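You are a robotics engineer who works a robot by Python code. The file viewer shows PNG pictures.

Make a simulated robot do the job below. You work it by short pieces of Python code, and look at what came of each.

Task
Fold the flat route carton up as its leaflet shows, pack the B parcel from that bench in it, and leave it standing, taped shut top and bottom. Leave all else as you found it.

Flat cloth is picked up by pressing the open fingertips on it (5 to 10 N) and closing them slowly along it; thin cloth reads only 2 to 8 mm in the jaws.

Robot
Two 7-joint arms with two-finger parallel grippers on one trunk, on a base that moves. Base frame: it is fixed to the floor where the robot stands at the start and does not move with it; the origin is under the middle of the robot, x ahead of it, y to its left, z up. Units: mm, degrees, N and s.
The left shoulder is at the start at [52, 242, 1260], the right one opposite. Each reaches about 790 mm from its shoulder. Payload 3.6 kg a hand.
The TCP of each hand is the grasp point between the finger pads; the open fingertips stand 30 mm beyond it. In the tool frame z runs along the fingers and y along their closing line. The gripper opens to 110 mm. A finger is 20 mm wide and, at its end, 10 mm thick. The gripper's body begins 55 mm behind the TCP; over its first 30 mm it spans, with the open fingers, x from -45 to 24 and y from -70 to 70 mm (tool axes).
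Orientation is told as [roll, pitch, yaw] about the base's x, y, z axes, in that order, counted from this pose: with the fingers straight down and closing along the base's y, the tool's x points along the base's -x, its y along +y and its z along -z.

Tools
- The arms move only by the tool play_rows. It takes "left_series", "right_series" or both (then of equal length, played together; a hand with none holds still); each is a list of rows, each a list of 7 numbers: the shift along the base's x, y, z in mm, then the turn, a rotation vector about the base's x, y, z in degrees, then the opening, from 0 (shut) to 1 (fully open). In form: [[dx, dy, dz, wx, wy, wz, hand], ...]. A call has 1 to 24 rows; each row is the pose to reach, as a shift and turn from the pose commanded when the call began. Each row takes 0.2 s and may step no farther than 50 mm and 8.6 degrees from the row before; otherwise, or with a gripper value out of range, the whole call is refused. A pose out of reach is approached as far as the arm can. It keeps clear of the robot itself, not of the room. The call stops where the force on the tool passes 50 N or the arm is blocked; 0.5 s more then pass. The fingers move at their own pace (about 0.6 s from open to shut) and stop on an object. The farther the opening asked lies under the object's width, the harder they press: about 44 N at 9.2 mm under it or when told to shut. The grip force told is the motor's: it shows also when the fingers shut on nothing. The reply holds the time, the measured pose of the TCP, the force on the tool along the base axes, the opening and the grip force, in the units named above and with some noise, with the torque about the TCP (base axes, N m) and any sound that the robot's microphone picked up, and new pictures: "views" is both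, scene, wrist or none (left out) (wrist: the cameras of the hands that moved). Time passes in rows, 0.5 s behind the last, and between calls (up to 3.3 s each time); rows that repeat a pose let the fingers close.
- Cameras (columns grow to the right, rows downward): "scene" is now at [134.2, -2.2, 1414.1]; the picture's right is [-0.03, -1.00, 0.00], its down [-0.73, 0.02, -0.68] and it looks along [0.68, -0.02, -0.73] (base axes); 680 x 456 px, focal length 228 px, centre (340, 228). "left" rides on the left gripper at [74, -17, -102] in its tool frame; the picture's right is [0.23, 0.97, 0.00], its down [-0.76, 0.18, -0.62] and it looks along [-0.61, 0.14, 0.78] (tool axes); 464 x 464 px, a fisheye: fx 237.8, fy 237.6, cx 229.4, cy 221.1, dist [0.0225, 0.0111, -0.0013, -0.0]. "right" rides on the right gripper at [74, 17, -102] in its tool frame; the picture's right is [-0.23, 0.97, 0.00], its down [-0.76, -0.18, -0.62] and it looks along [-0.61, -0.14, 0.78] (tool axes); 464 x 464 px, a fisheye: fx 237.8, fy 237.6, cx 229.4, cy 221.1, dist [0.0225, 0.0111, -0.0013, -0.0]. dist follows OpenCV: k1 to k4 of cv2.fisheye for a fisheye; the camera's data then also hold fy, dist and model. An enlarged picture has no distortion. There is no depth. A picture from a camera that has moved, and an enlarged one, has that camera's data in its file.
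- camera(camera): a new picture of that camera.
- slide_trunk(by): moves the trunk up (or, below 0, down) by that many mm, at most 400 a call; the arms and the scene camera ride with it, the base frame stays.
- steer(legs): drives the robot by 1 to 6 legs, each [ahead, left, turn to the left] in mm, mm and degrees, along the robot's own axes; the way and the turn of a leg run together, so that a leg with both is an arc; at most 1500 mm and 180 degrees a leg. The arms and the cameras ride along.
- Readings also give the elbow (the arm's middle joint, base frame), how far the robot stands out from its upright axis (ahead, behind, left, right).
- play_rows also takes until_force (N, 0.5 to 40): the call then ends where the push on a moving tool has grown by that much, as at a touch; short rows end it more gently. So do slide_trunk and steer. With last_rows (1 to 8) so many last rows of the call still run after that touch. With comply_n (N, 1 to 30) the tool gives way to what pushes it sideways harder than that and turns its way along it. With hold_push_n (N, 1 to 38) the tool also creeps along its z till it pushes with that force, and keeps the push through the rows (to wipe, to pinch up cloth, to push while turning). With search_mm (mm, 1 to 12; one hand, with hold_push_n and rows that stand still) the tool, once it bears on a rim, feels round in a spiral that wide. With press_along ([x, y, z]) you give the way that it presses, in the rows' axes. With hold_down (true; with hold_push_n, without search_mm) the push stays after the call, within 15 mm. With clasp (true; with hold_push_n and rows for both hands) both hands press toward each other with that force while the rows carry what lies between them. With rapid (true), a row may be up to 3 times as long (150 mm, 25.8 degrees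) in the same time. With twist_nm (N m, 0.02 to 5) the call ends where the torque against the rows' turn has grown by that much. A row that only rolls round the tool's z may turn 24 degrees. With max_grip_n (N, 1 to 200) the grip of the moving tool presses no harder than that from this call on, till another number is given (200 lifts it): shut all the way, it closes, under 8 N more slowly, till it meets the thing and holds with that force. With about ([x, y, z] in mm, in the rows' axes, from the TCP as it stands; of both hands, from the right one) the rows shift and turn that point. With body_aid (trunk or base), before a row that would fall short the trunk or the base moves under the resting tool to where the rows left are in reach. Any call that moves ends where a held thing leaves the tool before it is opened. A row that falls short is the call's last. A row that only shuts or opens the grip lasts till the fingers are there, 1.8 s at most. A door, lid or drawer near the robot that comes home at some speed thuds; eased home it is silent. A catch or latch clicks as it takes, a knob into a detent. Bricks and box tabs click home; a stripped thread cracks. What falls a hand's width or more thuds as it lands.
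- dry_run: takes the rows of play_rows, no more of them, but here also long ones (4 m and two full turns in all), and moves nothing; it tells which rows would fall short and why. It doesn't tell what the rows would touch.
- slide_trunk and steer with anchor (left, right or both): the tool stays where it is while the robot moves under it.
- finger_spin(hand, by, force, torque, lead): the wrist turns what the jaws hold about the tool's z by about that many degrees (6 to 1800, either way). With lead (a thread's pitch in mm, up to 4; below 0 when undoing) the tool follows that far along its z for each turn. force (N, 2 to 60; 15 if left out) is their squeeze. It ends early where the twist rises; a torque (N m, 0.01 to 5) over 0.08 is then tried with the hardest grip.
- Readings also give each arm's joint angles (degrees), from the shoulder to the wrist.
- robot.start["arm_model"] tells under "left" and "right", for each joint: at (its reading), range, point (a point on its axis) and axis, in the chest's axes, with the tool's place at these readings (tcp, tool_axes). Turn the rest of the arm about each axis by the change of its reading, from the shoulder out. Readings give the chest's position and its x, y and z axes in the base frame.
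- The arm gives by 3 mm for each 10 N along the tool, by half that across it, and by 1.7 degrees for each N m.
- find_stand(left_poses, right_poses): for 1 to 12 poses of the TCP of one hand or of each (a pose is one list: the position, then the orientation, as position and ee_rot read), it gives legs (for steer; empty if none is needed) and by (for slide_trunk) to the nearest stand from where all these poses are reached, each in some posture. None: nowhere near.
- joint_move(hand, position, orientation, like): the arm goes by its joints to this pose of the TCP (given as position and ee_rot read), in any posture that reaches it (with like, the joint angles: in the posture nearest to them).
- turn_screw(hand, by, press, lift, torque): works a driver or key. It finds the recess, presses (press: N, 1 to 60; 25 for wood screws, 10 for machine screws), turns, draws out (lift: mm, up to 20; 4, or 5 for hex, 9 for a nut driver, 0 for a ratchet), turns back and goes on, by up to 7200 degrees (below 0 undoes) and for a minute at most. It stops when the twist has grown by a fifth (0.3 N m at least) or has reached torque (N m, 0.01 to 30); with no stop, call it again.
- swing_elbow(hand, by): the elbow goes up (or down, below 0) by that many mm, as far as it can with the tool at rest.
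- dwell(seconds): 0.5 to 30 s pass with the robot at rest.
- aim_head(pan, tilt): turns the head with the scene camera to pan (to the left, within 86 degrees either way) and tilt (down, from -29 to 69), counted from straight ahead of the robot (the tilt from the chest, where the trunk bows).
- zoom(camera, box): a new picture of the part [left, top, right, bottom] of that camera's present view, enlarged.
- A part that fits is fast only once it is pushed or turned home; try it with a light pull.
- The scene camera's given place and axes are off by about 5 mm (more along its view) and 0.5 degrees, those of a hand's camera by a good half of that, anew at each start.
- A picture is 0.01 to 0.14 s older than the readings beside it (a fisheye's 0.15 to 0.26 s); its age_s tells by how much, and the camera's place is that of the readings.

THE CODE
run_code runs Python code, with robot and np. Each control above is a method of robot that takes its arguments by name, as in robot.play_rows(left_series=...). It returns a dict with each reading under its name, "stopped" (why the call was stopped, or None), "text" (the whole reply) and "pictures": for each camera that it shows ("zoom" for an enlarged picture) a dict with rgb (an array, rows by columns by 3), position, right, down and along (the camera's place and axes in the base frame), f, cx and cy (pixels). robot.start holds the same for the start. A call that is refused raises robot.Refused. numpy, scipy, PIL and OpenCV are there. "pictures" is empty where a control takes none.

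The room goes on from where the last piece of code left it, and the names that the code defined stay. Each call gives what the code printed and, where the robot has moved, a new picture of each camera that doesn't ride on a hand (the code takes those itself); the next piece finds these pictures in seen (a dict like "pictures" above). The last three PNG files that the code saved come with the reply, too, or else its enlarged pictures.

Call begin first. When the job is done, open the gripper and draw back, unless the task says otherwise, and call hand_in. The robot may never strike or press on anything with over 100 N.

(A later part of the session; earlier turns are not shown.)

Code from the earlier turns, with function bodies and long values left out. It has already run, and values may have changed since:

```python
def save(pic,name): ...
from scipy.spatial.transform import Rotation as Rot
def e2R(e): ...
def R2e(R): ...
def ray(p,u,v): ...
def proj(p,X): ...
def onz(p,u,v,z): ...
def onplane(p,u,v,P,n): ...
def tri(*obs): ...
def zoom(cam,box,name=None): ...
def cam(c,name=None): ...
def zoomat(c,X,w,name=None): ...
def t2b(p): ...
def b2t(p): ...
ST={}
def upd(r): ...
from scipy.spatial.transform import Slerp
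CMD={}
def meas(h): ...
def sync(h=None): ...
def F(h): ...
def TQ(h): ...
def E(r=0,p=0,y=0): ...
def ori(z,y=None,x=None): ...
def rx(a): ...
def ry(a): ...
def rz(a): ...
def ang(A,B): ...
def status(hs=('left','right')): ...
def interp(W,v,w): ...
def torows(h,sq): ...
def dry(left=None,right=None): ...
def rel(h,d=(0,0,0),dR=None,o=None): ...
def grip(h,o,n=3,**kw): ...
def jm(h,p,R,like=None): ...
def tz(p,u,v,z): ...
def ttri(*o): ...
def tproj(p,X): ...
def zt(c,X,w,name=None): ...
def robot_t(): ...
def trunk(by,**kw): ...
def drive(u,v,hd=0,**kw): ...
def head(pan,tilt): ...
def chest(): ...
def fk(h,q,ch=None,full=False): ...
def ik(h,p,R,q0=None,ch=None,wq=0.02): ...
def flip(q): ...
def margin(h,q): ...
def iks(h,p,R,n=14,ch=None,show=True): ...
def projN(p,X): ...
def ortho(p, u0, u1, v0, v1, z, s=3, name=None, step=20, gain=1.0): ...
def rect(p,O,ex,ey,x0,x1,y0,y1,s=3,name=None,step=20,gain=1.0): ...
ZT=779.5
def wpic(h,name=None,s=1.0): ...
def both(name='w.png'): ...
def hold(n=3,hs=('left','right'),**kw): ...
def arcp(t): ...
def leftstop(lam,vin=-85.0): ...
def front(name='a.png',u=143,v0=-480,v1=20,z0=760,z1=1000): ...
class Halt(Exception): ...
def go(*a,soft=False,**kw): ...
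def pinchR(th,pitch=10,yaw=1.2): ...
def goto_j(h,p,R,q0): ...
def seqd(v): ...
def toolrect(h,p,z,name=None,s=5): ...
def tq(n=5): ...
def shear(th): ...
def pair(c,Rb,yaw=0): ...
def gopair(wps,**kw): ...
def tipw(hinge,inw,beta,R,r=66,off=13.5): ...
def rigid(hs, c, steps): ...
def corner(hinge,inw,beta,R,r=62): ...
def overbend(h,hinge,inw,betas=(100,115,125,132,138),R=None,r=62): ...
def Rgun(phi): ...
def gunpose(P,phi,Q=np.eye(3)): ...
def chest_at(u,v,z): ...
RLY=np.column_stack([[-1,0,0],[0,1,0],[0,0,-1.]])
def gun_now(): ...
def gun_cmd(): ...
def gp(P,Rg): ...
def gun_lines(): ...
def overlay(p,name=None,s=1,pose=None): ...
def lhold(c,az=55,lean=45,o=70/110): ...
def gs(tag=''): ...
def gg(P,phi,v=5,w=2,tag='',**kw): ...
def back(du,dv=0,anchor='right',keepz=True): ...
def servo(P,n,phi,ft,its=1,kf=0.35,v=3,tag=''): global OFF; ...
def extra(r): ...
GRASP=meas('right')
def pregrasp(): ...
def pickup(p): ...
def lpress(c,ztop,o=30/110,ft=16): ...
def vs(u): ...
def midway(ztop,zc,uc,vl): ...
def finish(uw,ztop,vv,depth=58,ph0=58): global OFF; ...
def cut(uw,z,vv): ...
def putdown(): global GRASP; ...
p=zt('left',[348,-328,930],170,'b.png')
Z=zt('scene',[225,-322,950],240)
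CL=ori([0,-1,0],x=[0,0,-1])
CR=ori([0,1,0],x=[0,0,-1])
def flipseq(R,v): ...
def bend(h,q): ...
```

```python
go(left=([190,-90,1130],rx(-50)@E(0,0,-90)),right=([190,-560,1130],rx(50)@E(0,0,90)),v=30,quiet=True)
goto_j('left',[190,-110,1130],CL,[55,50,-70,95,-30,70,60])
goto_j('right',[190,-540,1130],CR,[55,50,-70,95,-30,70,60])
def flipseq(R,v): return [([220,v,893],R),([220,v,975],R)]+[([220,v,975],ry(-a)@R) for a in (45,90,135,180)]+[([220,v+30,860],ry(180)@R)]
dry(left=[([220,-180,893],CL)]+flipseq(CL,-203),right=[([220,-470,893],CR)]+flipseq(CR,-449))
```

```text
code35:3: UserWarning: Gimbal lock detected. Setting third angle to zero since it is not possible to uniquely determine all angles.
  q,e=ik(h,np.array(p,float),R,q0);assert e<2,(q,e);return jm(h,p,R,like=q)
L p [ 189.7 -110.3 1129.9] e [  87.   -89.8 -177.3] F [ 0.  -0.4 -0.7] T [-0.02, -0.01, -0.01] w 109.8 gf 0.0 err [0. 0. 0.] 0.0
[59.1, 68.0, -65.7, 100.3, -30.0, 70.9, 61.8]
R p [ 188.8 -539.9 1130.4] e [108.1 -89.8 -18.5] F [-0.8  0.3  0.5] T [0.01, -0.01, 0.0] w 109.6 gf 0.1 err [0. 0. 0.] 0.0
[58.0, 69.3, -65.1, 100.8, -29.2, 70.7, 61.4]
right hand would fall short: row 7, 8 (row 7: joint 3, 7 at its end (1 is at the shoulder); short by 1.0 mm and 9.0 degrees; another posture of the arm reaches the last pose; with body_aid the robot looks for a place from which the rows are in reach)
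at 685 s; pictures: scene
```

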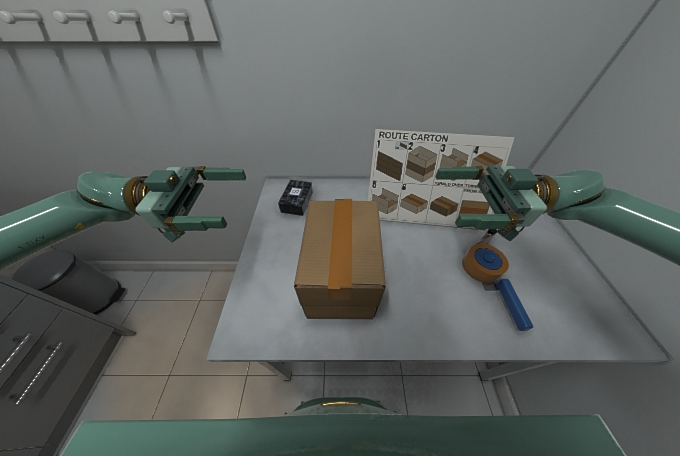

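```python
import warnings;warnings.filterwarnings('ignore')
QB=rz(-2.0)
CL1=QB@ry(15)@CL;CR1=QB@ry(15)@CR
def flipseq(R,v): return [([220,v,896],QB@R),([220,v,975],R)]+[([220,v,975],ry(-a)@R) for a in (45,90,135,180)]+[([220,v+25,857],ry(180)@R)]
dry(left=[([220,-180,896],CL1)]+flipseq(ry(15)@CL,-203),right=[([220,-470,896],CR1)]+flipseq(ry(15)@CR,-449))
```

```text
every row is in reach
at 685 s; pictures: scene
```

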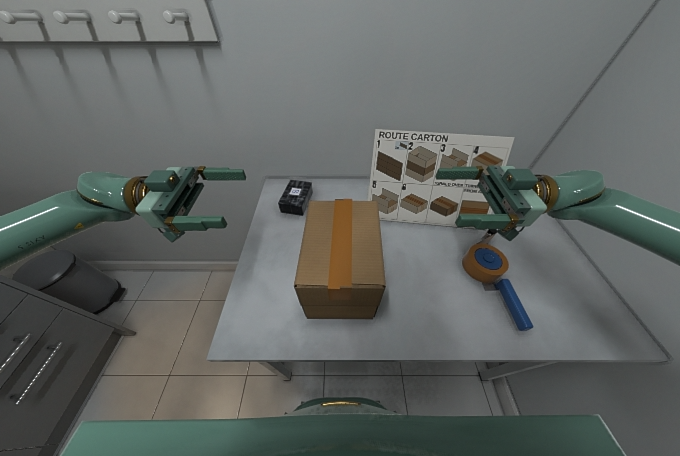

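```python
cB=np.array([220,-325.7,897.]);nB=QB@np.array([0,1.,0]);oo=70/110
go(left=[(cB+150*nB+[0,0,130],CL1,oo),(cB+138*nB,CL1,oo)],right=[(cB-150*nB+[0,0,130],CR1,oo),(cB-138*nB,CR1,oo)],v=25)
go(left=(cB+126*nB,CL1),right=(cB-126*nB,CR1),v=4)
print(ST['left_joint angles'],ST['right_joint angles'])
a,b=both()
r=hold(10,hold_push_n=14,clasp=True)
print(r['text'][-400:])
zt('scene',[220,-325,900],300,'a.png')
```

```text
L p [ 223.4 -187.1  897. ] e [-90.6 -74.8  -1.1] F [0.2 0.7 0.1] T [0.0, -0.04, -0.01] w 70.1 gf 0.0 err [-1.4  0.7 -0. ] 0.4
R p [ 215.  -465.3  895.5] e [ 90.3 -75.2  -1.8] F [-0.1  0.5  1. ] T [0.01, -0.0, -0.01] w 69.6 gf 0.0 err [-0.2 -1.7 -1.5] 0.5
L p [ 225.5 -200.   897.3] e [-90.2 -74.9  -1.4] F [-0.3 -0.1  0.8] T [-0.03, -0.02, 0.0] w 70.1 gf 0.1 err [ 1.1 -0.3  0.3] 0.4
R p [ 217.8 -452.6  894.5] e [ 90.1 -75.1  -1.7] F [-0.2  0.4 -0.5] T [0.02, -0.02, 0.03] w 69.6 gf 0.1 err [ 2.2 -1.  -2.5] 0.4
[48.8, 34.3, -75.4, 57.8, -37.7, 82.3, 48.6] [45.6, 38.1, -73.8, 64.0, -34.2, 76.1, 49.1]
L p [ 226.6 -202.1  897.6] e [-89.8 -74.6  -2.1] F [-1.4 14.4 -0.7] T [-0.06, -0.0, -0.27] w 70.0 gf 0.8 err [0. 0. 0.] 0.0
R p [ 219.2 -448.6  895.7] e [ 89.4 -75.2  -1.3] F [ -0.6 -15.3   0.8] T [0.04, -0.03, -0.05] w 69.9 gf 0.0 err [0. 0. 0.] 0.0
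low a turn about the tool's z of: [230.0, -150.0]
right joints allow a turn about the tool's z of: [160.0, -230.0]
trunk travel left (down, up): [-366.0, 398.0]
robot x, y, heading: [273.0, -272.8, 8.0]
stands out: [536.0, 313.0, 461.0, 482.0]
chest position: [307.5, -268.8, 1250.8]
chest axes: [[0.9863, 0.1342, -0.0959], [-0.1349, 0.9909, 0.0], [0.095, 0.0129, 0.9954]]
head pan, tilt: [0.0, 50.0]
at 691 s; pictures: scene, w.png, a.png
```

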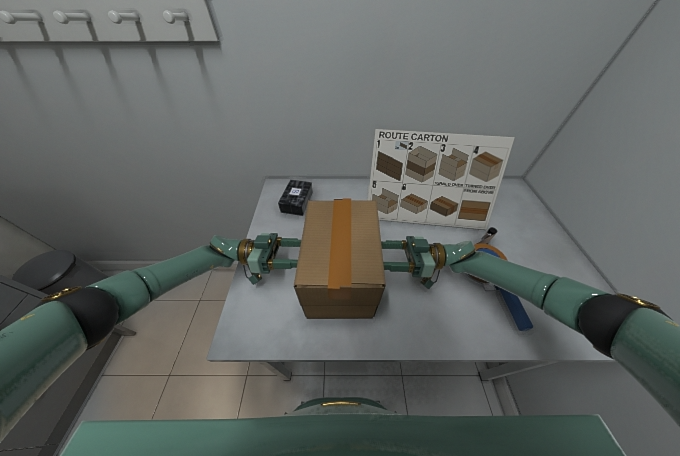

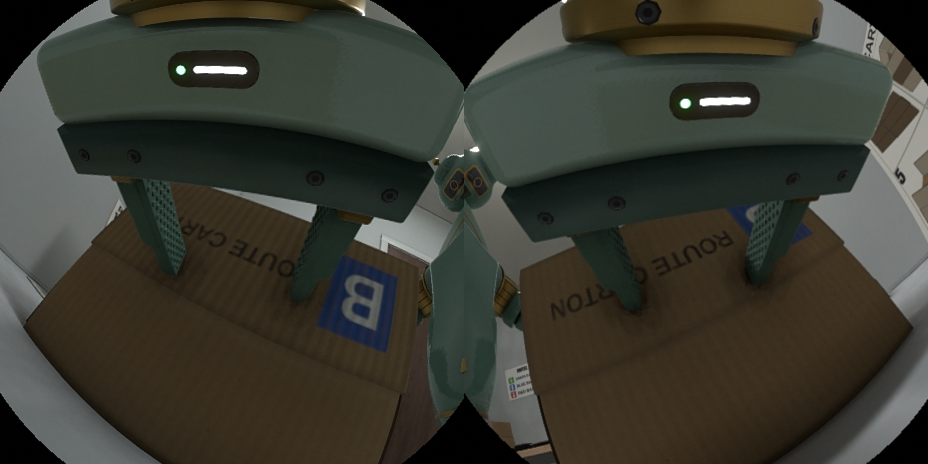

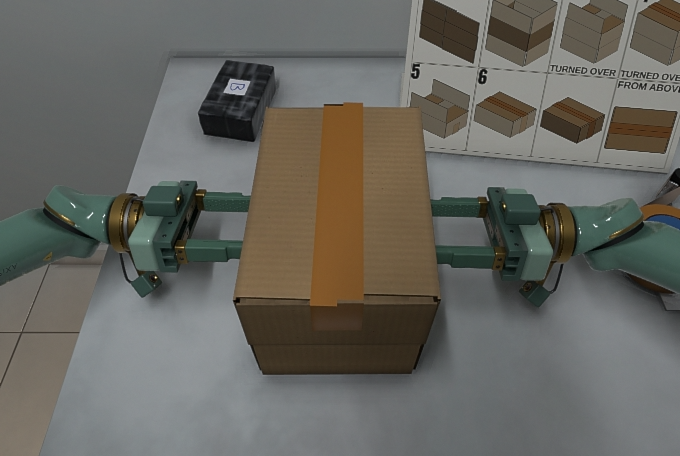

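```python
def cmid(): return (CMD['left'][0]+CMD['right'][0])/2
def carry(steps,**kw):
    return go(**rigid(['left','right'],cmid(),steps),hold_push_n=14,clasp=True,**kw)
carry([([0,0,40],np.eye(3)),([0,0,88],rz(2.0))],v=10)
print(CMD['left'][0]-CMD['right'][0])
carry([([0,0,0],ry(-a)) for a in (30,60,90)],w=5)
print(ST['left_joint angles'],ST['right_joint angles'])
zt('scene',[220,-325,980],380,'a.png')
```

```text
L p [ 221.8 -202.5  984.3] e [-88.7 -74.4  -1. ] F [-1.1 14.3 -0.3] T [-0.04, -0.02, -0.25] w 70.0 gf 1.0 err [0. 0. 0.] 0.0
R p [ 221.8 -449.8  982.5] e [ 90.1 -74.9   0. ] F [  1.2 -13.9  -1.6] T [0.01, 0.05, -0.04] w 69.8 gf 0.2 err [0. 0. 0.] 0.0
[ -0.  247.3   1.8]
L p [ 220.1 -202.1  982.4] e [  89.9  -15.6 -179.7] F [ 0.7 12.7 -2. ] T [0.15, 0.0, -0.06] w 70.1 gf 0.9 err [0. 0. 0.] 0.0
R p [ 222.3 -449.7  983.1] e [-89.8 -15.1 179.8] F [  0.1 -13.9   0.4] T [0.13, 0.04, 0.02] w 69.7 gf 0.3 err [0. 0. 0.] 0.0
[40.9, 41.7, -54.7, 81.3, -49.1, 70.2, -17.2] [41.3, 42.8, -55.0, 81.1, -48.6, 71.0, -18.3]
at 698 s; pictures: scene, a.png
```

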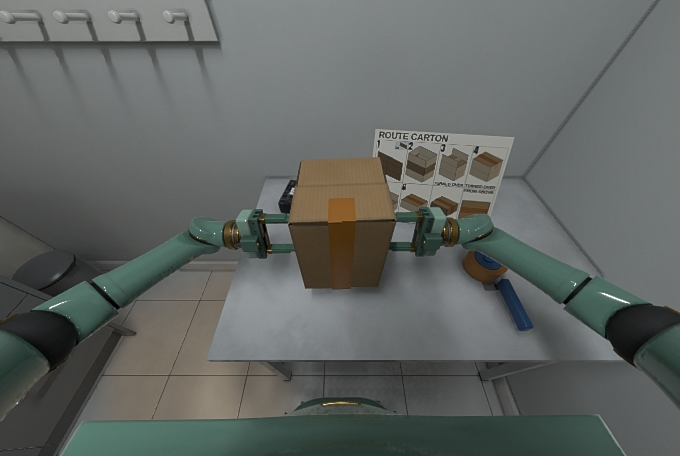

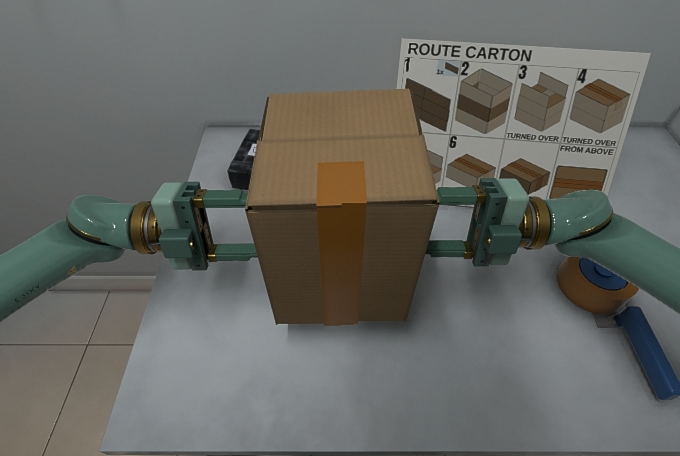

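```python
carry([([0,0,0],ry(-a)) for a in (30,60,90)],w=5)
print(ST['left_joint angles'],ST['right_joint angles'])
c=cmid()
carry([(np.array([224,-303,900])-c,np.eye(3))],v=12)
c=cmid()
carry([(np.array([224,-303,866])-c,np.eye(3))],v=6)
print(ST['left_joint angles'],ST['right_joint angles'])
a,b=both();zt('scene',[220,-300,870],330,'a.png')
```

```text
L p [ 221.4 -203.   983.7] e [ 89.5  74.4 179.4] F [ 1.1 13.7 -1.5] T [-0.03, 0.02, -0.02] w 70.1 gf 0.5 err [0. 0. 0.] 0.0
R p [ 221.  -449.6  983.5] e [-90.   74.9 179.8] F [ -1.9 -13.7  -0.7] T [0.06, -0.04, 0.24] w 69.8 gf 0.5 err [0. 0. 0.] 0.0
[34.9, 36.9, -42.2, 80.7, -62.7, 76.4, -102.3] [34.0, 38.4, -41.6, 81.6, -61.7, 76.0, -102.9]
L p [ 224.9 -179.3  899. ] e [ 89.5  74.8 179.5] F [ 0.2 12.6 -1.5] T [0.03, -0.03, -0.02] w 70.4 gf 0.4 err [0. 0. 0.] 0.0
R p [ 225.2 -426.2  900.1] e [-90.   75.1 179.9] F [ -0.7 -13.3   0.1] T [0.07, 0.0, 0.25] w 69.8 gf 0.1 err [0. 0. 0.] 0.0
L p [ 224.1 -178.8  865. ] e [ 89.8  74.8 179.6] F [ 0.5 14.9 -0.6] T [0.02, -0.01, -0.08] w 70.4 gf 0.6 err [0. 0. 0.] 0.0
R p [ 223.  -425.9  866.9] e [ -89.8   75.1 -179.9] F [ -0.4 -14.9   0.3] T [0.06, 0.06, 0.13] w 69.8 gf 0.1 err [0. 0. 0.] 0.0
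[37.2, 27.2, -48.2, 48.4, -66.0, 94.7, -131.0] [35.6, 25.0, -47.6, 53.0, -64.9, 87.2, -126.4]
at 706 s; pictures: scene, w.png, a.png
```

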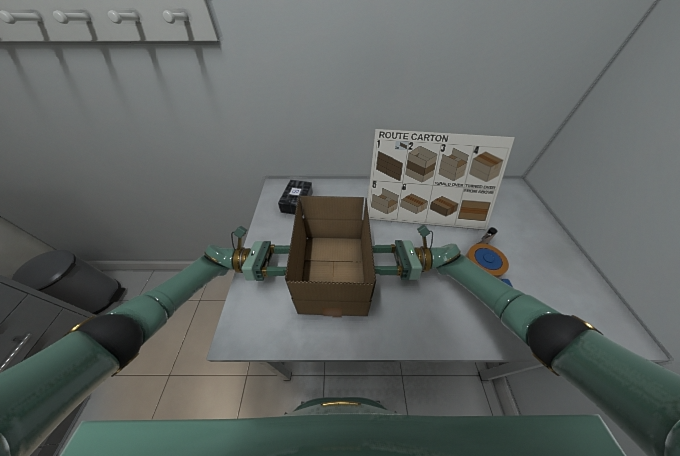

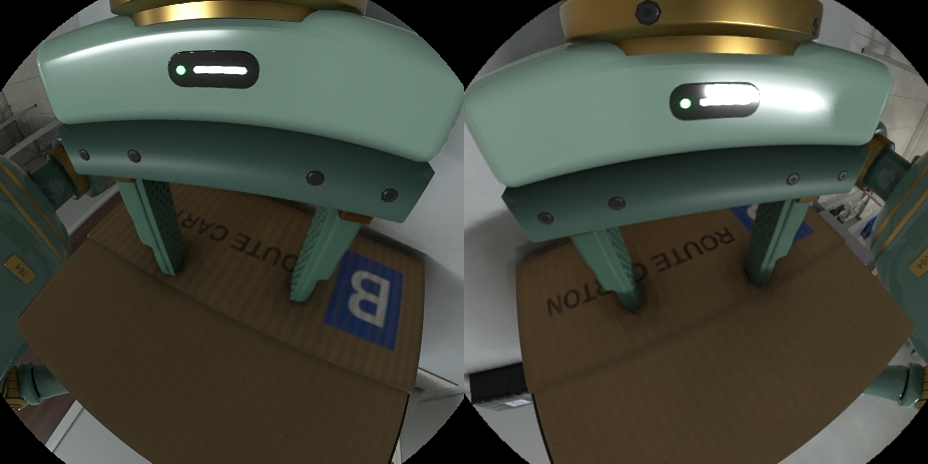

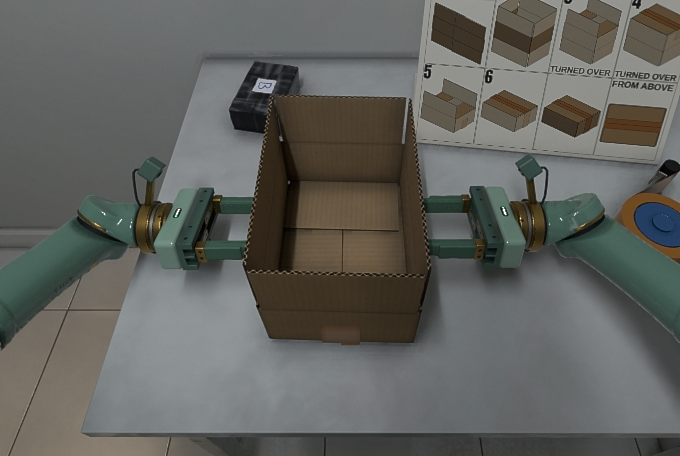

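```python
for i in range(6):
    carry([([0,0,-2.5],np.eye(3))],v=2.5)
    if F('left')[2]+F('right')[2]>2.0: break
go(left=rel('left',[0,12,0]),right=rel('right',[0,-12,0]),v=3)
go(left=[rel('left',[0,20,15]),rel('left',[0,35,170])],right=[rel('right',[0,-20,15]),rel('right',[0,-35,170])],v=25)
go(left=([190,-90,1130],None),right=([190,-530,1130],None),v=25,quiet=True)
Z=zt('scene',[300,-250,860],260,'a.png')
```

```text
L p [ 225.  -178.1  862.6] e [ 89.5  74.8 179.6] F [ 0.4 12.5 -0.2] T [-0.02, 0.04, 0.01] w 70.4 gf 0.6 err [0. 0. 0.] 0.0
R p [ 225.  -425.4  864.7] e [ -89.6   75.1 -179.7] F [ -1.  -13.3  -0.4] T [0.04, -0.02, 0.2] w 69.8 gf 0.1 err [0. 0. 0.] 0.0
L p [ 222.7 -179.3  861.8] e [ 89.4  74.8 179.6] F [ 0.4 13.6 -1.3] T [-0.07, -0.05, -0.11] w 70.4 gf 0.4 err [0. 0. 0.] 0.0
R p [ 223.4 -426.2  862.5] e [ -89.6   75.1 -179.7] F [ -0.4 -12.8  -0.7] T [0.03, 0.02, 0.17] w 69.8 gf 0.3 err [0. 0. 0.] 0.0
L p [ 223.1 -178.6  859. ] e [ 89.5  74.8 179.6] F [ 0.3 13.4 -0.6] T [-0.01, 0.0, -0.05] w 70.4 gf 0.2 err [0. 0. 0.] 0.0
R p [ 223.9 -425.1  859.3] e [ -89.8   75.2 -179.8] F [ -0.4 -14.1   0.3] T [0.07, 0.02, 0.24] w 69.8 gf 0.3 err [0. 0. 0.] 0.0
L p [ 222.4 -179.1  857.9] e [ 89.8  74.8 179.8] F [ 1.6 12.5  0.5] T [-0.03, -0.01, -0.01] w 70.4 gf 0.5 err [0. 0. 0.] 0.0
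R p [ 222.6 -426.6  858.8] e [-90.5  75.3 179.4] F [ -1.8 -13.7   3.5] T [0.18, 0.03, 0.26] w 69.8 gf 0.6 err [0. 0. 0.] 0.0
L p [ 223.9 -173.7  856. ] e [ 90.1  75.  179.8] F [ 0.1  0.2 -0.7] T [-0.02, 0.01, 0.03] w 70.1 gf 0.3 err [ 1.5 -6.7 -1.9] 0.4
R p [ 221.4 -431.7  856.7] e [-90.1  75.2 179.7] F [-0.8  0.8 -0.5] T [-0.01, 0.01, 0.02] w 69.7 gf 0.0 err [-1.2  6.9 -2.1] 0.2
L p [ 224.6 -137.8 1025.9] e [ 89.5  74.9 179.4] F [ 0.3  0.5 -0.7] T [-0.03, -0.01, -0.04] w 70.1 gf 0.1 err [ 2.2 -5.7 -2. ] 0.2
R p [ 222.1 -466.1 1030. ] e [ -89.7   75.2 -179.9] F [0.8 0.2 1.1] T [-0.03, -0.01, -0.02] w 69.7 gf 0.1 err [-0.6  7.5  1.2] 0.2
at 713 s; pictures: scene, a.png
```

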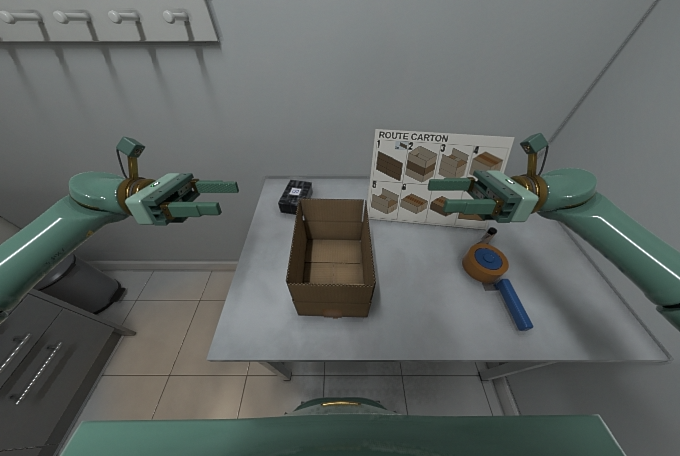

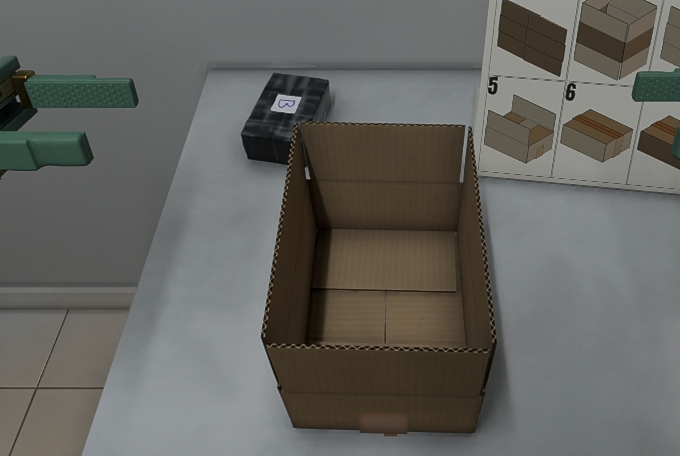

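```python
goto_j('left',[200,-50,1100],E(0,-10,0),[75,45,-80,100,100,-100,85])
goto_j('right',[170,-580,1100],E(0,0,30),[75,45,-80,100,100,-100,60])
drive(-190,-290)
trunk(-50)
RP=rz(-9)@E(0,-40,0)
dry(left=[([400,-110,1000],RP),([470,-135,900],RP),([535,-147,812],RP)])
go(left=[([380,-90,1020],rz(-9)@E(0,-25,0),1.0),([450,-130,920],RP,1.0)],v=30)
hold(2,('left',));print(ST['left_joint angles'],b2t(ST['left_elbow']))
Pa=cam('left');Pz=zt('left',[545,-148,810],160,'a.png')
Z=zt('scene',[500,-150,830],120,'b.png')
```

```text
L p [ 201.3  -49.4 1099.2] e [ -0.  -10.1  -0.3] F [-1.5 -0.  -0.1] T [-0.0, -0.01, 0.02] w 70.1 gf 0.0 err [0. 0. 0.] 0.0
[94.1, 60.3, -81.1, 118.1, 121.0, -111.8, 93.3]
R p [ 169.9 -579.1 1100.7] e [-0.3  0.  30. ] F [ 0.3 -0.3 -0.1] T [0.03, 0.04, 0.01] w 69.7 gf 0.1 err [0. 0. 0.] 0.0
[98.0, 58.2, -85.2, 118.0, 133.8, -117.6, 69.8]
robot (array([-189.8, -288.4]), np.float64(0.10000000000000053)) None
chest [-141.7 -289.9 1203.9] [-316.0, 447.0]
every row is in reach
L p [ 449.3 -128.9  914.9] e [  0.2 -39.9  -9.1] F [ 0.4 -0.5  0.2] T [0.04, -0.01, -0.01] w 110.0 gf 0.1 err [-0.7  1.1 -5.1] 0.2
L p [ 449.3 -128.8  915.1] e [  0.1 -39.9  -9.1] F [-0.1 -0.3 -0.4] T [-0.01, -0.04, 0.03] w 110.0 gf 0.1 err [-0.7  1.2 -4.9] 0.1
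[72.8, 33.1, -78.7, 86.6, 57.7, -69.0, 71.7] [ 131.   100.1 1091.4]
at 727 s; pictures: scene, a.png, b.png
```

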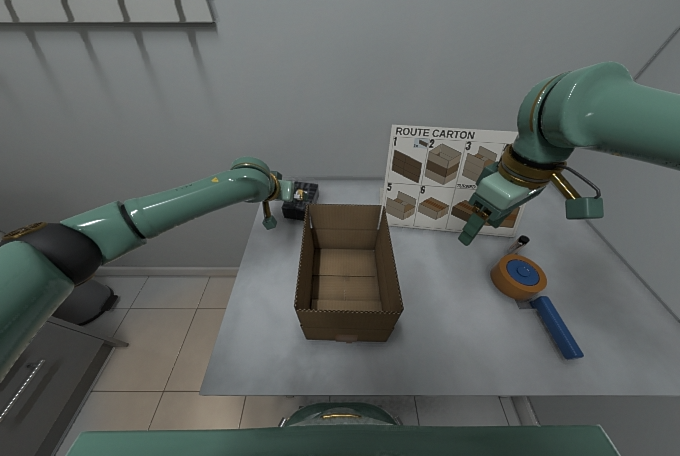

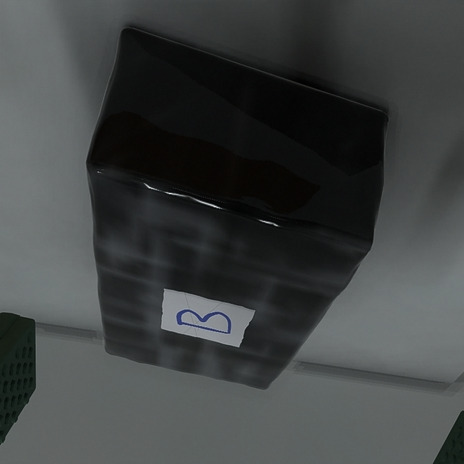

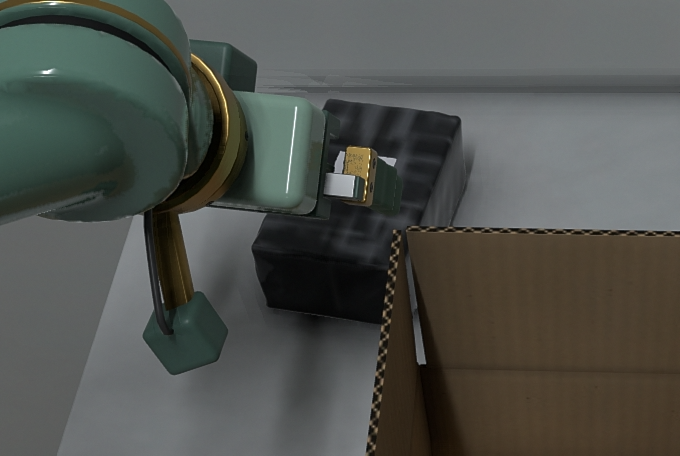

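```python
b1=tz(Pz,123,28,ZT);b2=tz(Pz,388,111,ZT);print('bottom',b1,b2,np.linalg.norm(b1-b2))
print('top near',ttri((Pz,371,250),(Z,253,249)),'far L',ttri((Pz,268,388),(Z,326,100)),'far R',ttri((Pz,107,352),(Z,461,117)))
for z in (824,828,832): print(z,[tz(Pz,*q,z) for q in [(88,168),(371,250),(268,388),(107,352)]])
```

```text
bottom [ 468.  -188.8  779.5] [ 484.1 -100.6  779.5] 89.64417956913248
top near (array([ 473.9, -102.9,  840.3]), [0.3, 0.3]) far L (array([ 606.1, -126.8,  838.4]), [0.9, 0.9]) far R (array([ 591.9, -211.3,  837. ]), [0.4, 0.4])
824 [array([ 476.9, -193. ,  824. ]), array([497.2, -98.9, 824. ]), array([ 642.1, -127.7,  824. ]), array([ 622.8, -221.6,  824. ])]
828 [array([ 472. , -190.8,  828. ]), array([491.6, -99.8, 828. ]), array([ 631.6, -127.7,  828. ]), array([ 613.1, -218.5,  828. ])]
832 [array([ 467. , -188.6,  832. ]), array([ 485.9, -100.7,  832. ]), array([ 621.2, -127.7,  832. ]), array([ 603.3, -215.3,  832. ])]
at 727 s; pictures: none, as the robot has not moved
```

```python
RP=rz(-10.3)@E(0,-40,0)
pg=np.array([532,-155,817.])
go(left=[(pg-85*RP[:,2],RP,1.0)],v=20)
hold(2,('left',))
p=zt('left',[530,-155,820],220);ortho(p,440,640,-250,-60,837,4,'b.png',step=10,gain=2)
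P,R=meas('left');print('tips',[P+30*R[:,2]+s*55*R[:,1] for s in (1,-1)])
```

```text
L p [ 480.2 -145.5  879. ] e [ -0.  -39.7 -10.1] F [ 0.1 -0.2  0.1] T [0.0, 0.01, 0.01] w 110.0 gf 0.1 err [ 2.  -0.3 -3.1] 0.4
L p [ 480.  -145.5  879.1] e [ -0.  -39.7 -10.1] F [ 0.2 -0.   0.6] T [0.01, -0.0, -0.02] w 110.0 gf 0.1 err [ 1.8 -0.3 -3. ] 0.4
tips [array([508.5, -94.7, 856. ]), array([ 489.2, -203. ,  856. ])]
at 729 s; pictures: scene, b.png
```

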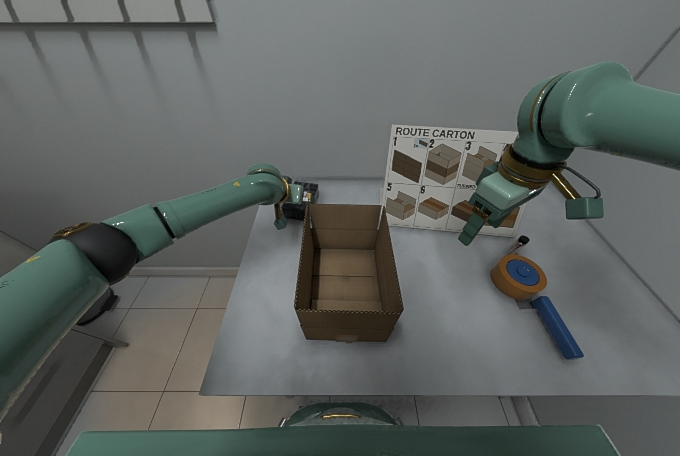

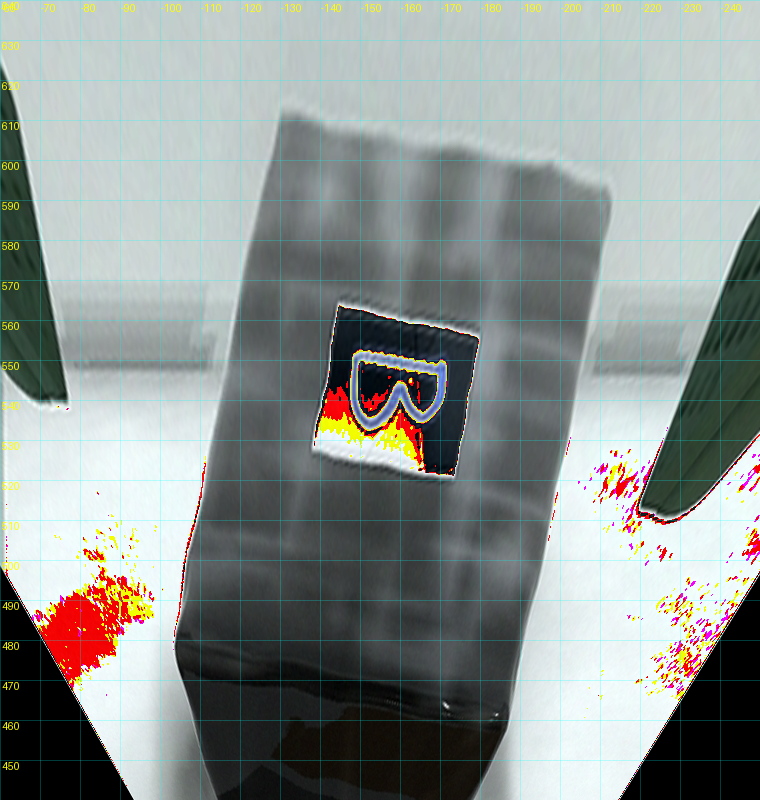

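```python
pg=np.array([533,-156.3,819.])
go(left=(pg,RP),v=6,until_force=5)
grip('left',0.6,6,max_grip_n=22)
go(left=rel('left',[0,0,25]),v=8)
hold(3,('left',))
wpic('left','a.png')
```

```text
L p [ 533.8 -155.1  817.4] e [ -0.  -39.7 -10.1] F [-0.3  0.4  0. ] T [-0.0, -0.01, 0.0] w 110.0 gf 0.0 err [ 0.8  1.2 -1.6] 0.4
L p [ 533.6 -155.5  817.6] e [  0.1 -40.  -10.2] F [-0.2 -0.3 -0.2] T [0.01, -0.07, 0.0] w 91.9 gf 22.2 err [ 0.6  0.8 -1.4] 0.2
L p [ 532.6 -155.2  842.8] e [  0.  -39.9 -10.2] F [-0.   0.6 -3.3] T [-0.0, 0.05, -0.01] w 91.9 gf 22.1 err [-0.4  1.1 -1.2] 0.1
L p [ 532.5 -155.6  842.5] e [  0.  -39.9 -10.2] F [-0.2 -0.6 -4.1] T [-0.02, 0.0, 0.02] w 91.9 gf 22.5 err [-0.5  0.7 -1.5] 0.1
at 736 s; pictures: scene, a.png
```

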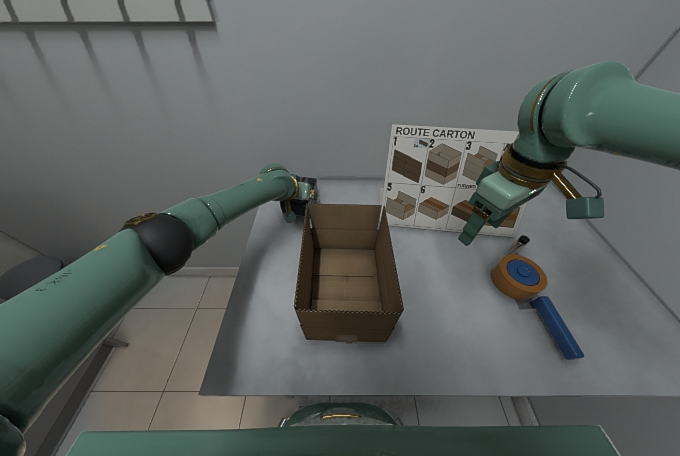

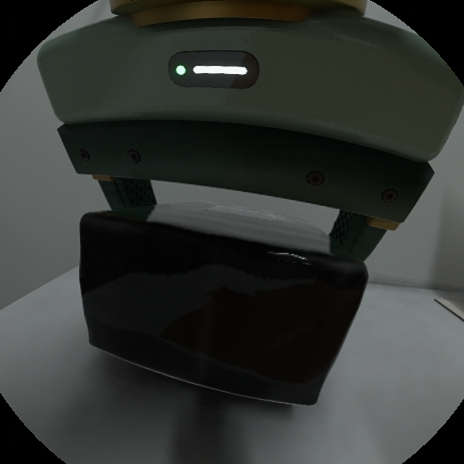

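```python
RP0=E(0,-40,0)
go(left=[([500,-100,843],RP0),([310,-95,843],RP0),([310,-95,830],RP0)],v=25)
go(left=rel('left',[0,0,-22]),v=2.5,until_force=3)
pp=meas('left')[0]
grip('left',1.0,4)
go(left=[rel('left',-55*RP0[:,2]),([300,-95,940],E())],v=20)
hold(2,('left',))
p=zt('left',[320,-95,830],220);ortho(p,220,420,-180,-10,837,4,'b.png',step=10,gain=1.5)
Z=zt('scene',[225,-300,900],300);ortho(Z,60,400,-430,-180,973,2.5,'a.png',gain=1.4)
print(pp)
```

```text
L p [310.7 -94.9 826.7] e [  0.2 -39.7   0.1] F [ 0.   0.2 -2.9] T [-0.02, 0.01, 0.0] w 91.9 gf 22.1 err [ 0.7  0.1 -3.3] 0.4
STOP stopped in row 6 (left hand): the force on the tool changed by as much as was asked; the commanded pose now li
L p [309.7 -93.8 818.5] e [  0.1 -40.1   0. ] F [ 0.5 -0.2 -1.9] T [-0.03, -0.15, -0.01] w 91.9 gf 21.6 err [0. 0. 0.] 0.0
L p [308.8 -95.  818.4] e [  0.1 -40.1   0. ] F [0.2 0.7 0.2] T [-0.01, 0.01, -0.03] w 109.9 gf 0.1 err [-0.9 -1.2 -0.1] 0.0
L p [300.8 -95.2 937.7] e [-0.4  0.1 -0.1] F [-0.2  0.3  0. ] T [0.03, -0.01, -0.01] w 109.9 gf 0.1 err [ 0.8 -0.2 -2.3] 0.4
L p [301.2 -95.1 937.9] e [-0.3  0.  -0.1] F [ 0.   0.2 -0.4] T [0.0, 0.0, 0.02] w 109.9 gf 0.0 err [ 1.2 -0.1 -2.1] 0.3
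[309.7 -93.8 818.5]
at 745 s; pictures: scene, b.png, a.png
```

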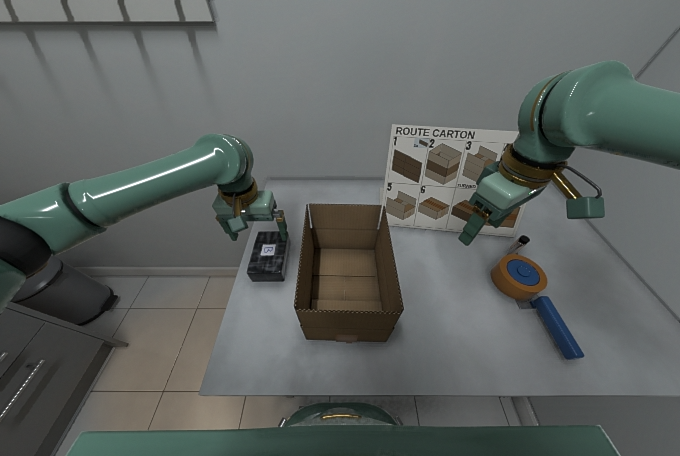

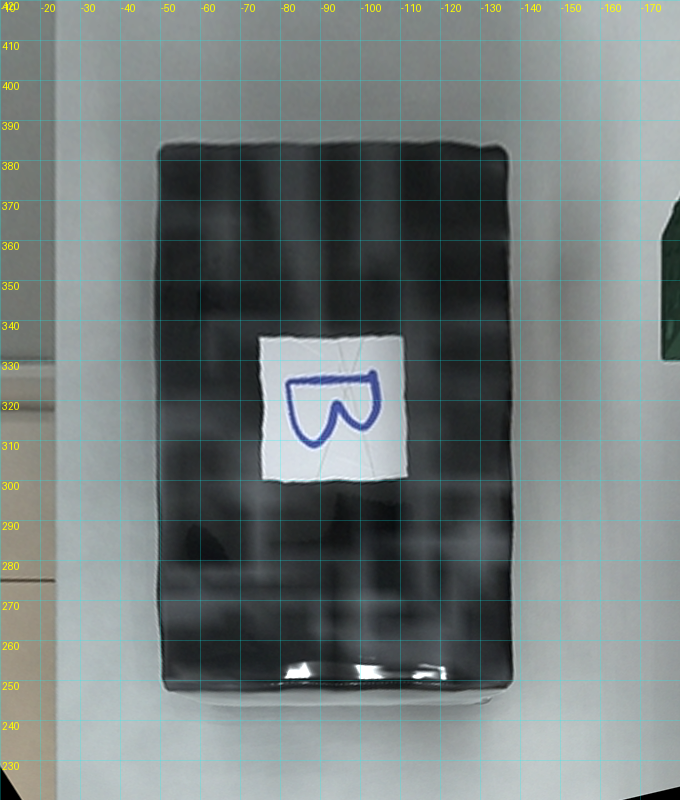

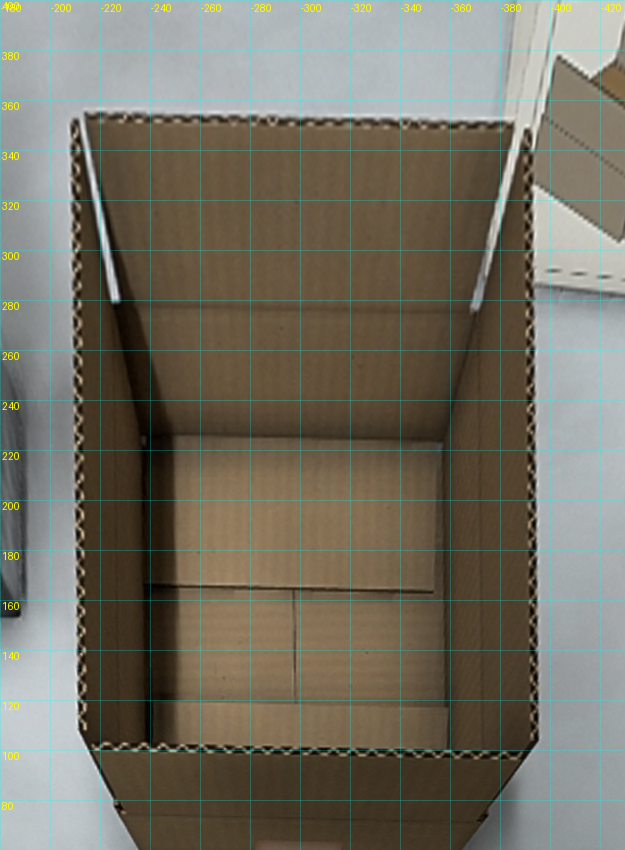

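```python
go(left=[([339,-93.8,880],E()),([339,-93.8,823],E())],v=12,until_force=5)
grip('left',0.6,6,max_grip_n=30)
zg=meas('left')[0][2]
go(left=[rel('left',[0,0,30]),([320,-100,1045],E()),([284,-302,1045],E()),([284,-302,990],E())],v=30)
hold(2,('left',))
wpic('left','a.png');Z=zt('scene',[225,-300,900],300,'b.png');print(zg)
```

```text
L p [340.9 -93.9 823.6] e [-0.3  0.  -0.1] F [-0.   0.7  0.3] T [0.0, 0.02, 0.0] w 109.9 gf 0.1 err [ 1.9 -0.1  0.6] 0.3
L p [341.  -94.1 823.1] e [-0.1  0.  -0.1] F [0.6 0.3 0.3] T [-0.07, -0.11, -0.07] w 91.8 gf 26.1 err [ 2.  -0.3  0.1] 0.1
L p [ 285.6 -301.8  988.5] e [ 0.  -0.1 -0.2] F [-0.2 -0.7 -2.6] T [-0.0, -0.1, 0.02] w 91.8 gf 26.8 err [ 1.6  0.2 -1.5] 0.2
L p [ 285.6 -301.7  988.6] e [ 0.   0.  -0.2] F [-0.5  0.2 -3.4] T [0.05, -0.08, -0.01] w 91.8 gf 26.6 err [ 1.6  0.3 -1.4] 0.2
823.0999999999999
at 757 s; pictures: scene, a.png, b.png
```

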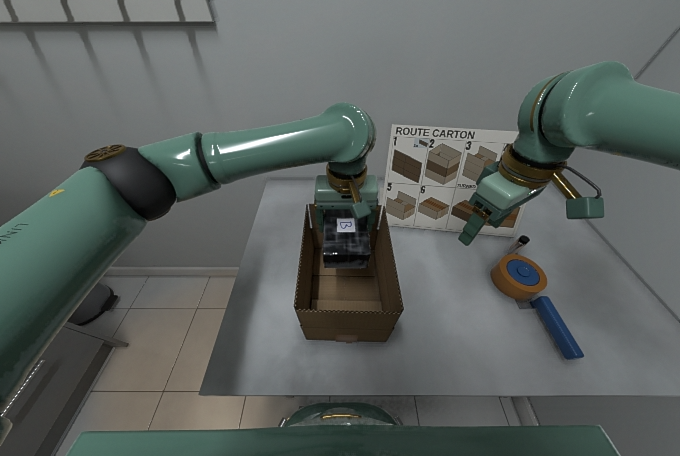

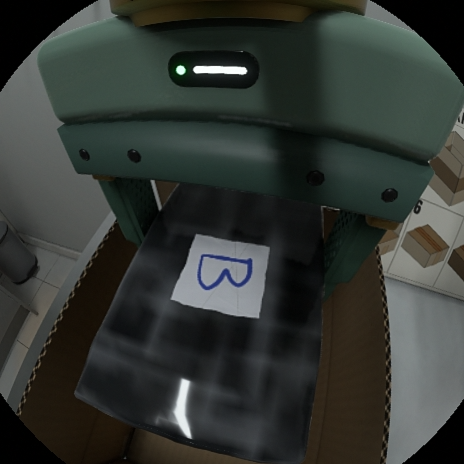

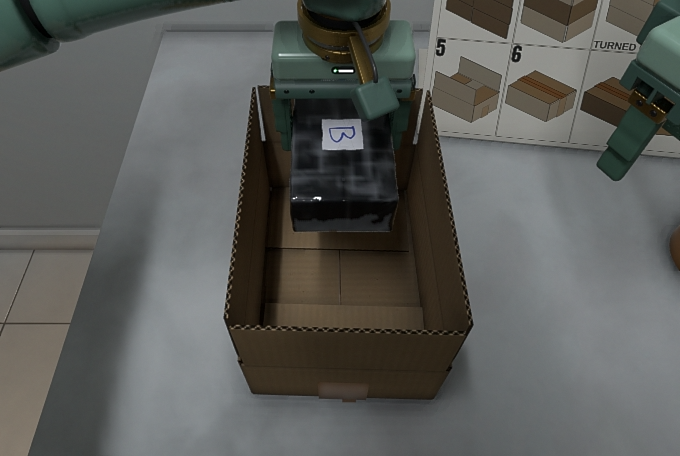

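```python
go(left=([283,-302,880],E()),v=20,until_force=4)
print(b2t(ST['left_elbow']))
go(left=([283,-302,848],E()),v=8,until_force=4)
for i in range(10):
    go(left=rel('left',[0,0,-2.5]),v=2.5,quiet=True);print(meas('left')[0],F('left'))
    if F('left')[2]>0.8: break
zin=meas('left')[0][2]
grip('left',0.97,4)
go(left=rel('left',[0,0,200]),v=25)
Z=zt('scene',[225,-300,900],300,'b.png');wpic('left','a.png')
```

```text
L p [ 283.1 -301.5  878.7] e [ 0.   0.  -0.2] F [ 0.2  0.5 -3.3] T [0.0, -0.05, 0.0] w 91.8 gf 26.7 err [ 0.1  0.5 -1.3] 0.2
[ 171.3  -34.9 1094.6]
L p [ 283.6 -302.6  848.2] e [ 0.   0.  -0.2] F [-0.1  1.  -3.4] T [0.01, -0.06, 0.0] w 91.8 gf 26.1 err [ 0.6 -0.6  0.2] 0.2
[ 284.2 -304.1  845.7] [-0.2  0.6 -3.8]
[ 284.6 -304.2  845.2] [-0.9 -0.7 -3.9]
[ 282.9 -303.2  839.7] [ 0.   0.1 -3.8]
[ 284.  -303.6  838.1] [-0.5 -0.1 -3. ]
[ 284.6 -301.7  834.4] [ 0.2  0.2 -3.9]
[ 283.9 -304.5  831.1] [ 1.   0.2 -2.8]
[ 283.3 -304.4  831. ] [ 0.7  0.2 -2.5]
[ 283.2 -304.4  830.8] [1.5 0.8 3.2]
L p [ 283.4 -304.8  830.8] e [-0.1  0.1  0. ] F [-0.4  0.3 -0.4] T [-0.0, -0.02, 0.0] w 106.5 gf 0.0 err [ 0.4 -2.8  2.8] 0.1
L p [ 282.5 -301.4 1028.3] e [-0.1  0.1  0. ] F [-0.4  0.9 -0.2] T [0.02, 0.02, -0.01] w 106.5 gf 0.0 err [-0.5  0.6  0.3] 0.1
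at 771 s; pictures: scene, b.png, a.png
```

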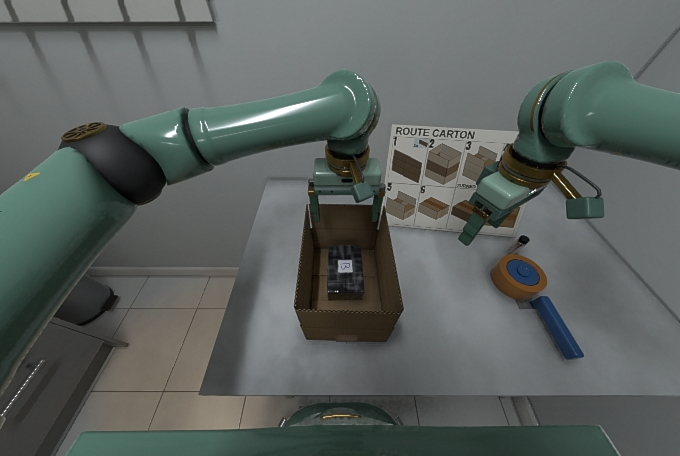

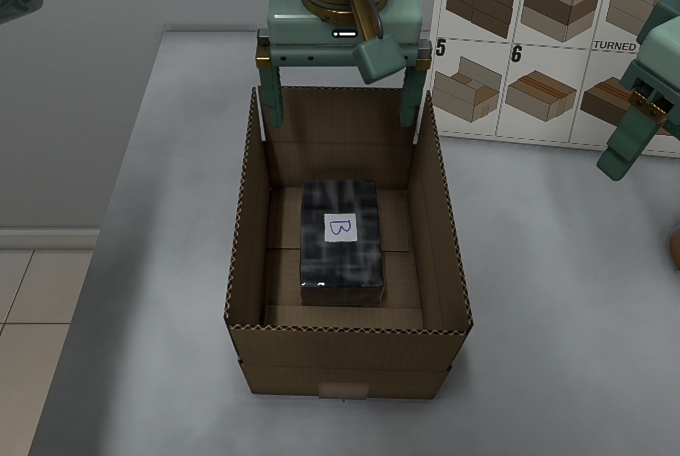

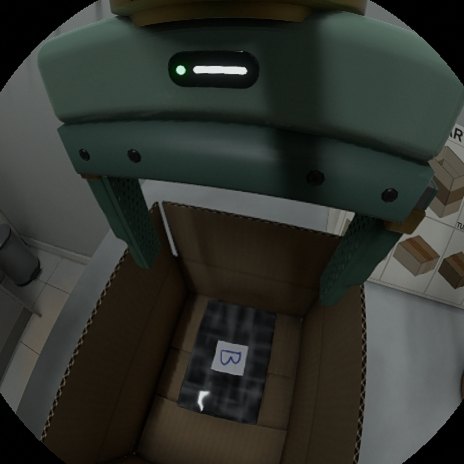

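```python
go(left=([220,-200,1100],E(),0.0),max_grip_n=200,quiet=True)
go(right=([240,-480,1080],E(0,0,60),0.4),quiet=True)
trunk(40)
drive(-255,-300)
go(right=[([295,-392.5,1060],E(0,0,0),0.35),([295,-392.5,968],E(0,0,0),0.35)],v=20)
hold(2,('right',))
b=cam('right');toolrect('right',b,-3,'b.png')
Z=zt('scene',[225,-300,900],300);ortho(Z,60,400,-430,-180,970,2.5,'a.png',gain=1.4)
print(ST['right_joint angles'])
```

```text
chest [-150.3 -291.9 1237.6] [-352.0, 411.0]
robot (array([-252.9, -301. ]), np.float64(0.40000000000000124)) None
R p [ 293.9 -392.3  968. ] e [ 0.  -0.1  0.1] F [-0.2  0.3  0. ] T [-0.0, 0.04, -0.01] w 38.9 gf 0.1 err [-1.1  0.2 -0. ] 0.1
R p [ 293.6 -392.1  968.4] e [ 0.  -0.1  0.1] F [-0.2 -0.5  0.1] T [-0.01, 0.01, 0.02] w 38.9 gf 0.0 err [-1.4  0.4  0.4] 0.1
[97.7, 16.3, -108.1, 72.5, 122.6, -87.8, 80.9]
at 780 s; pictures: scene, b.png, a.png
```

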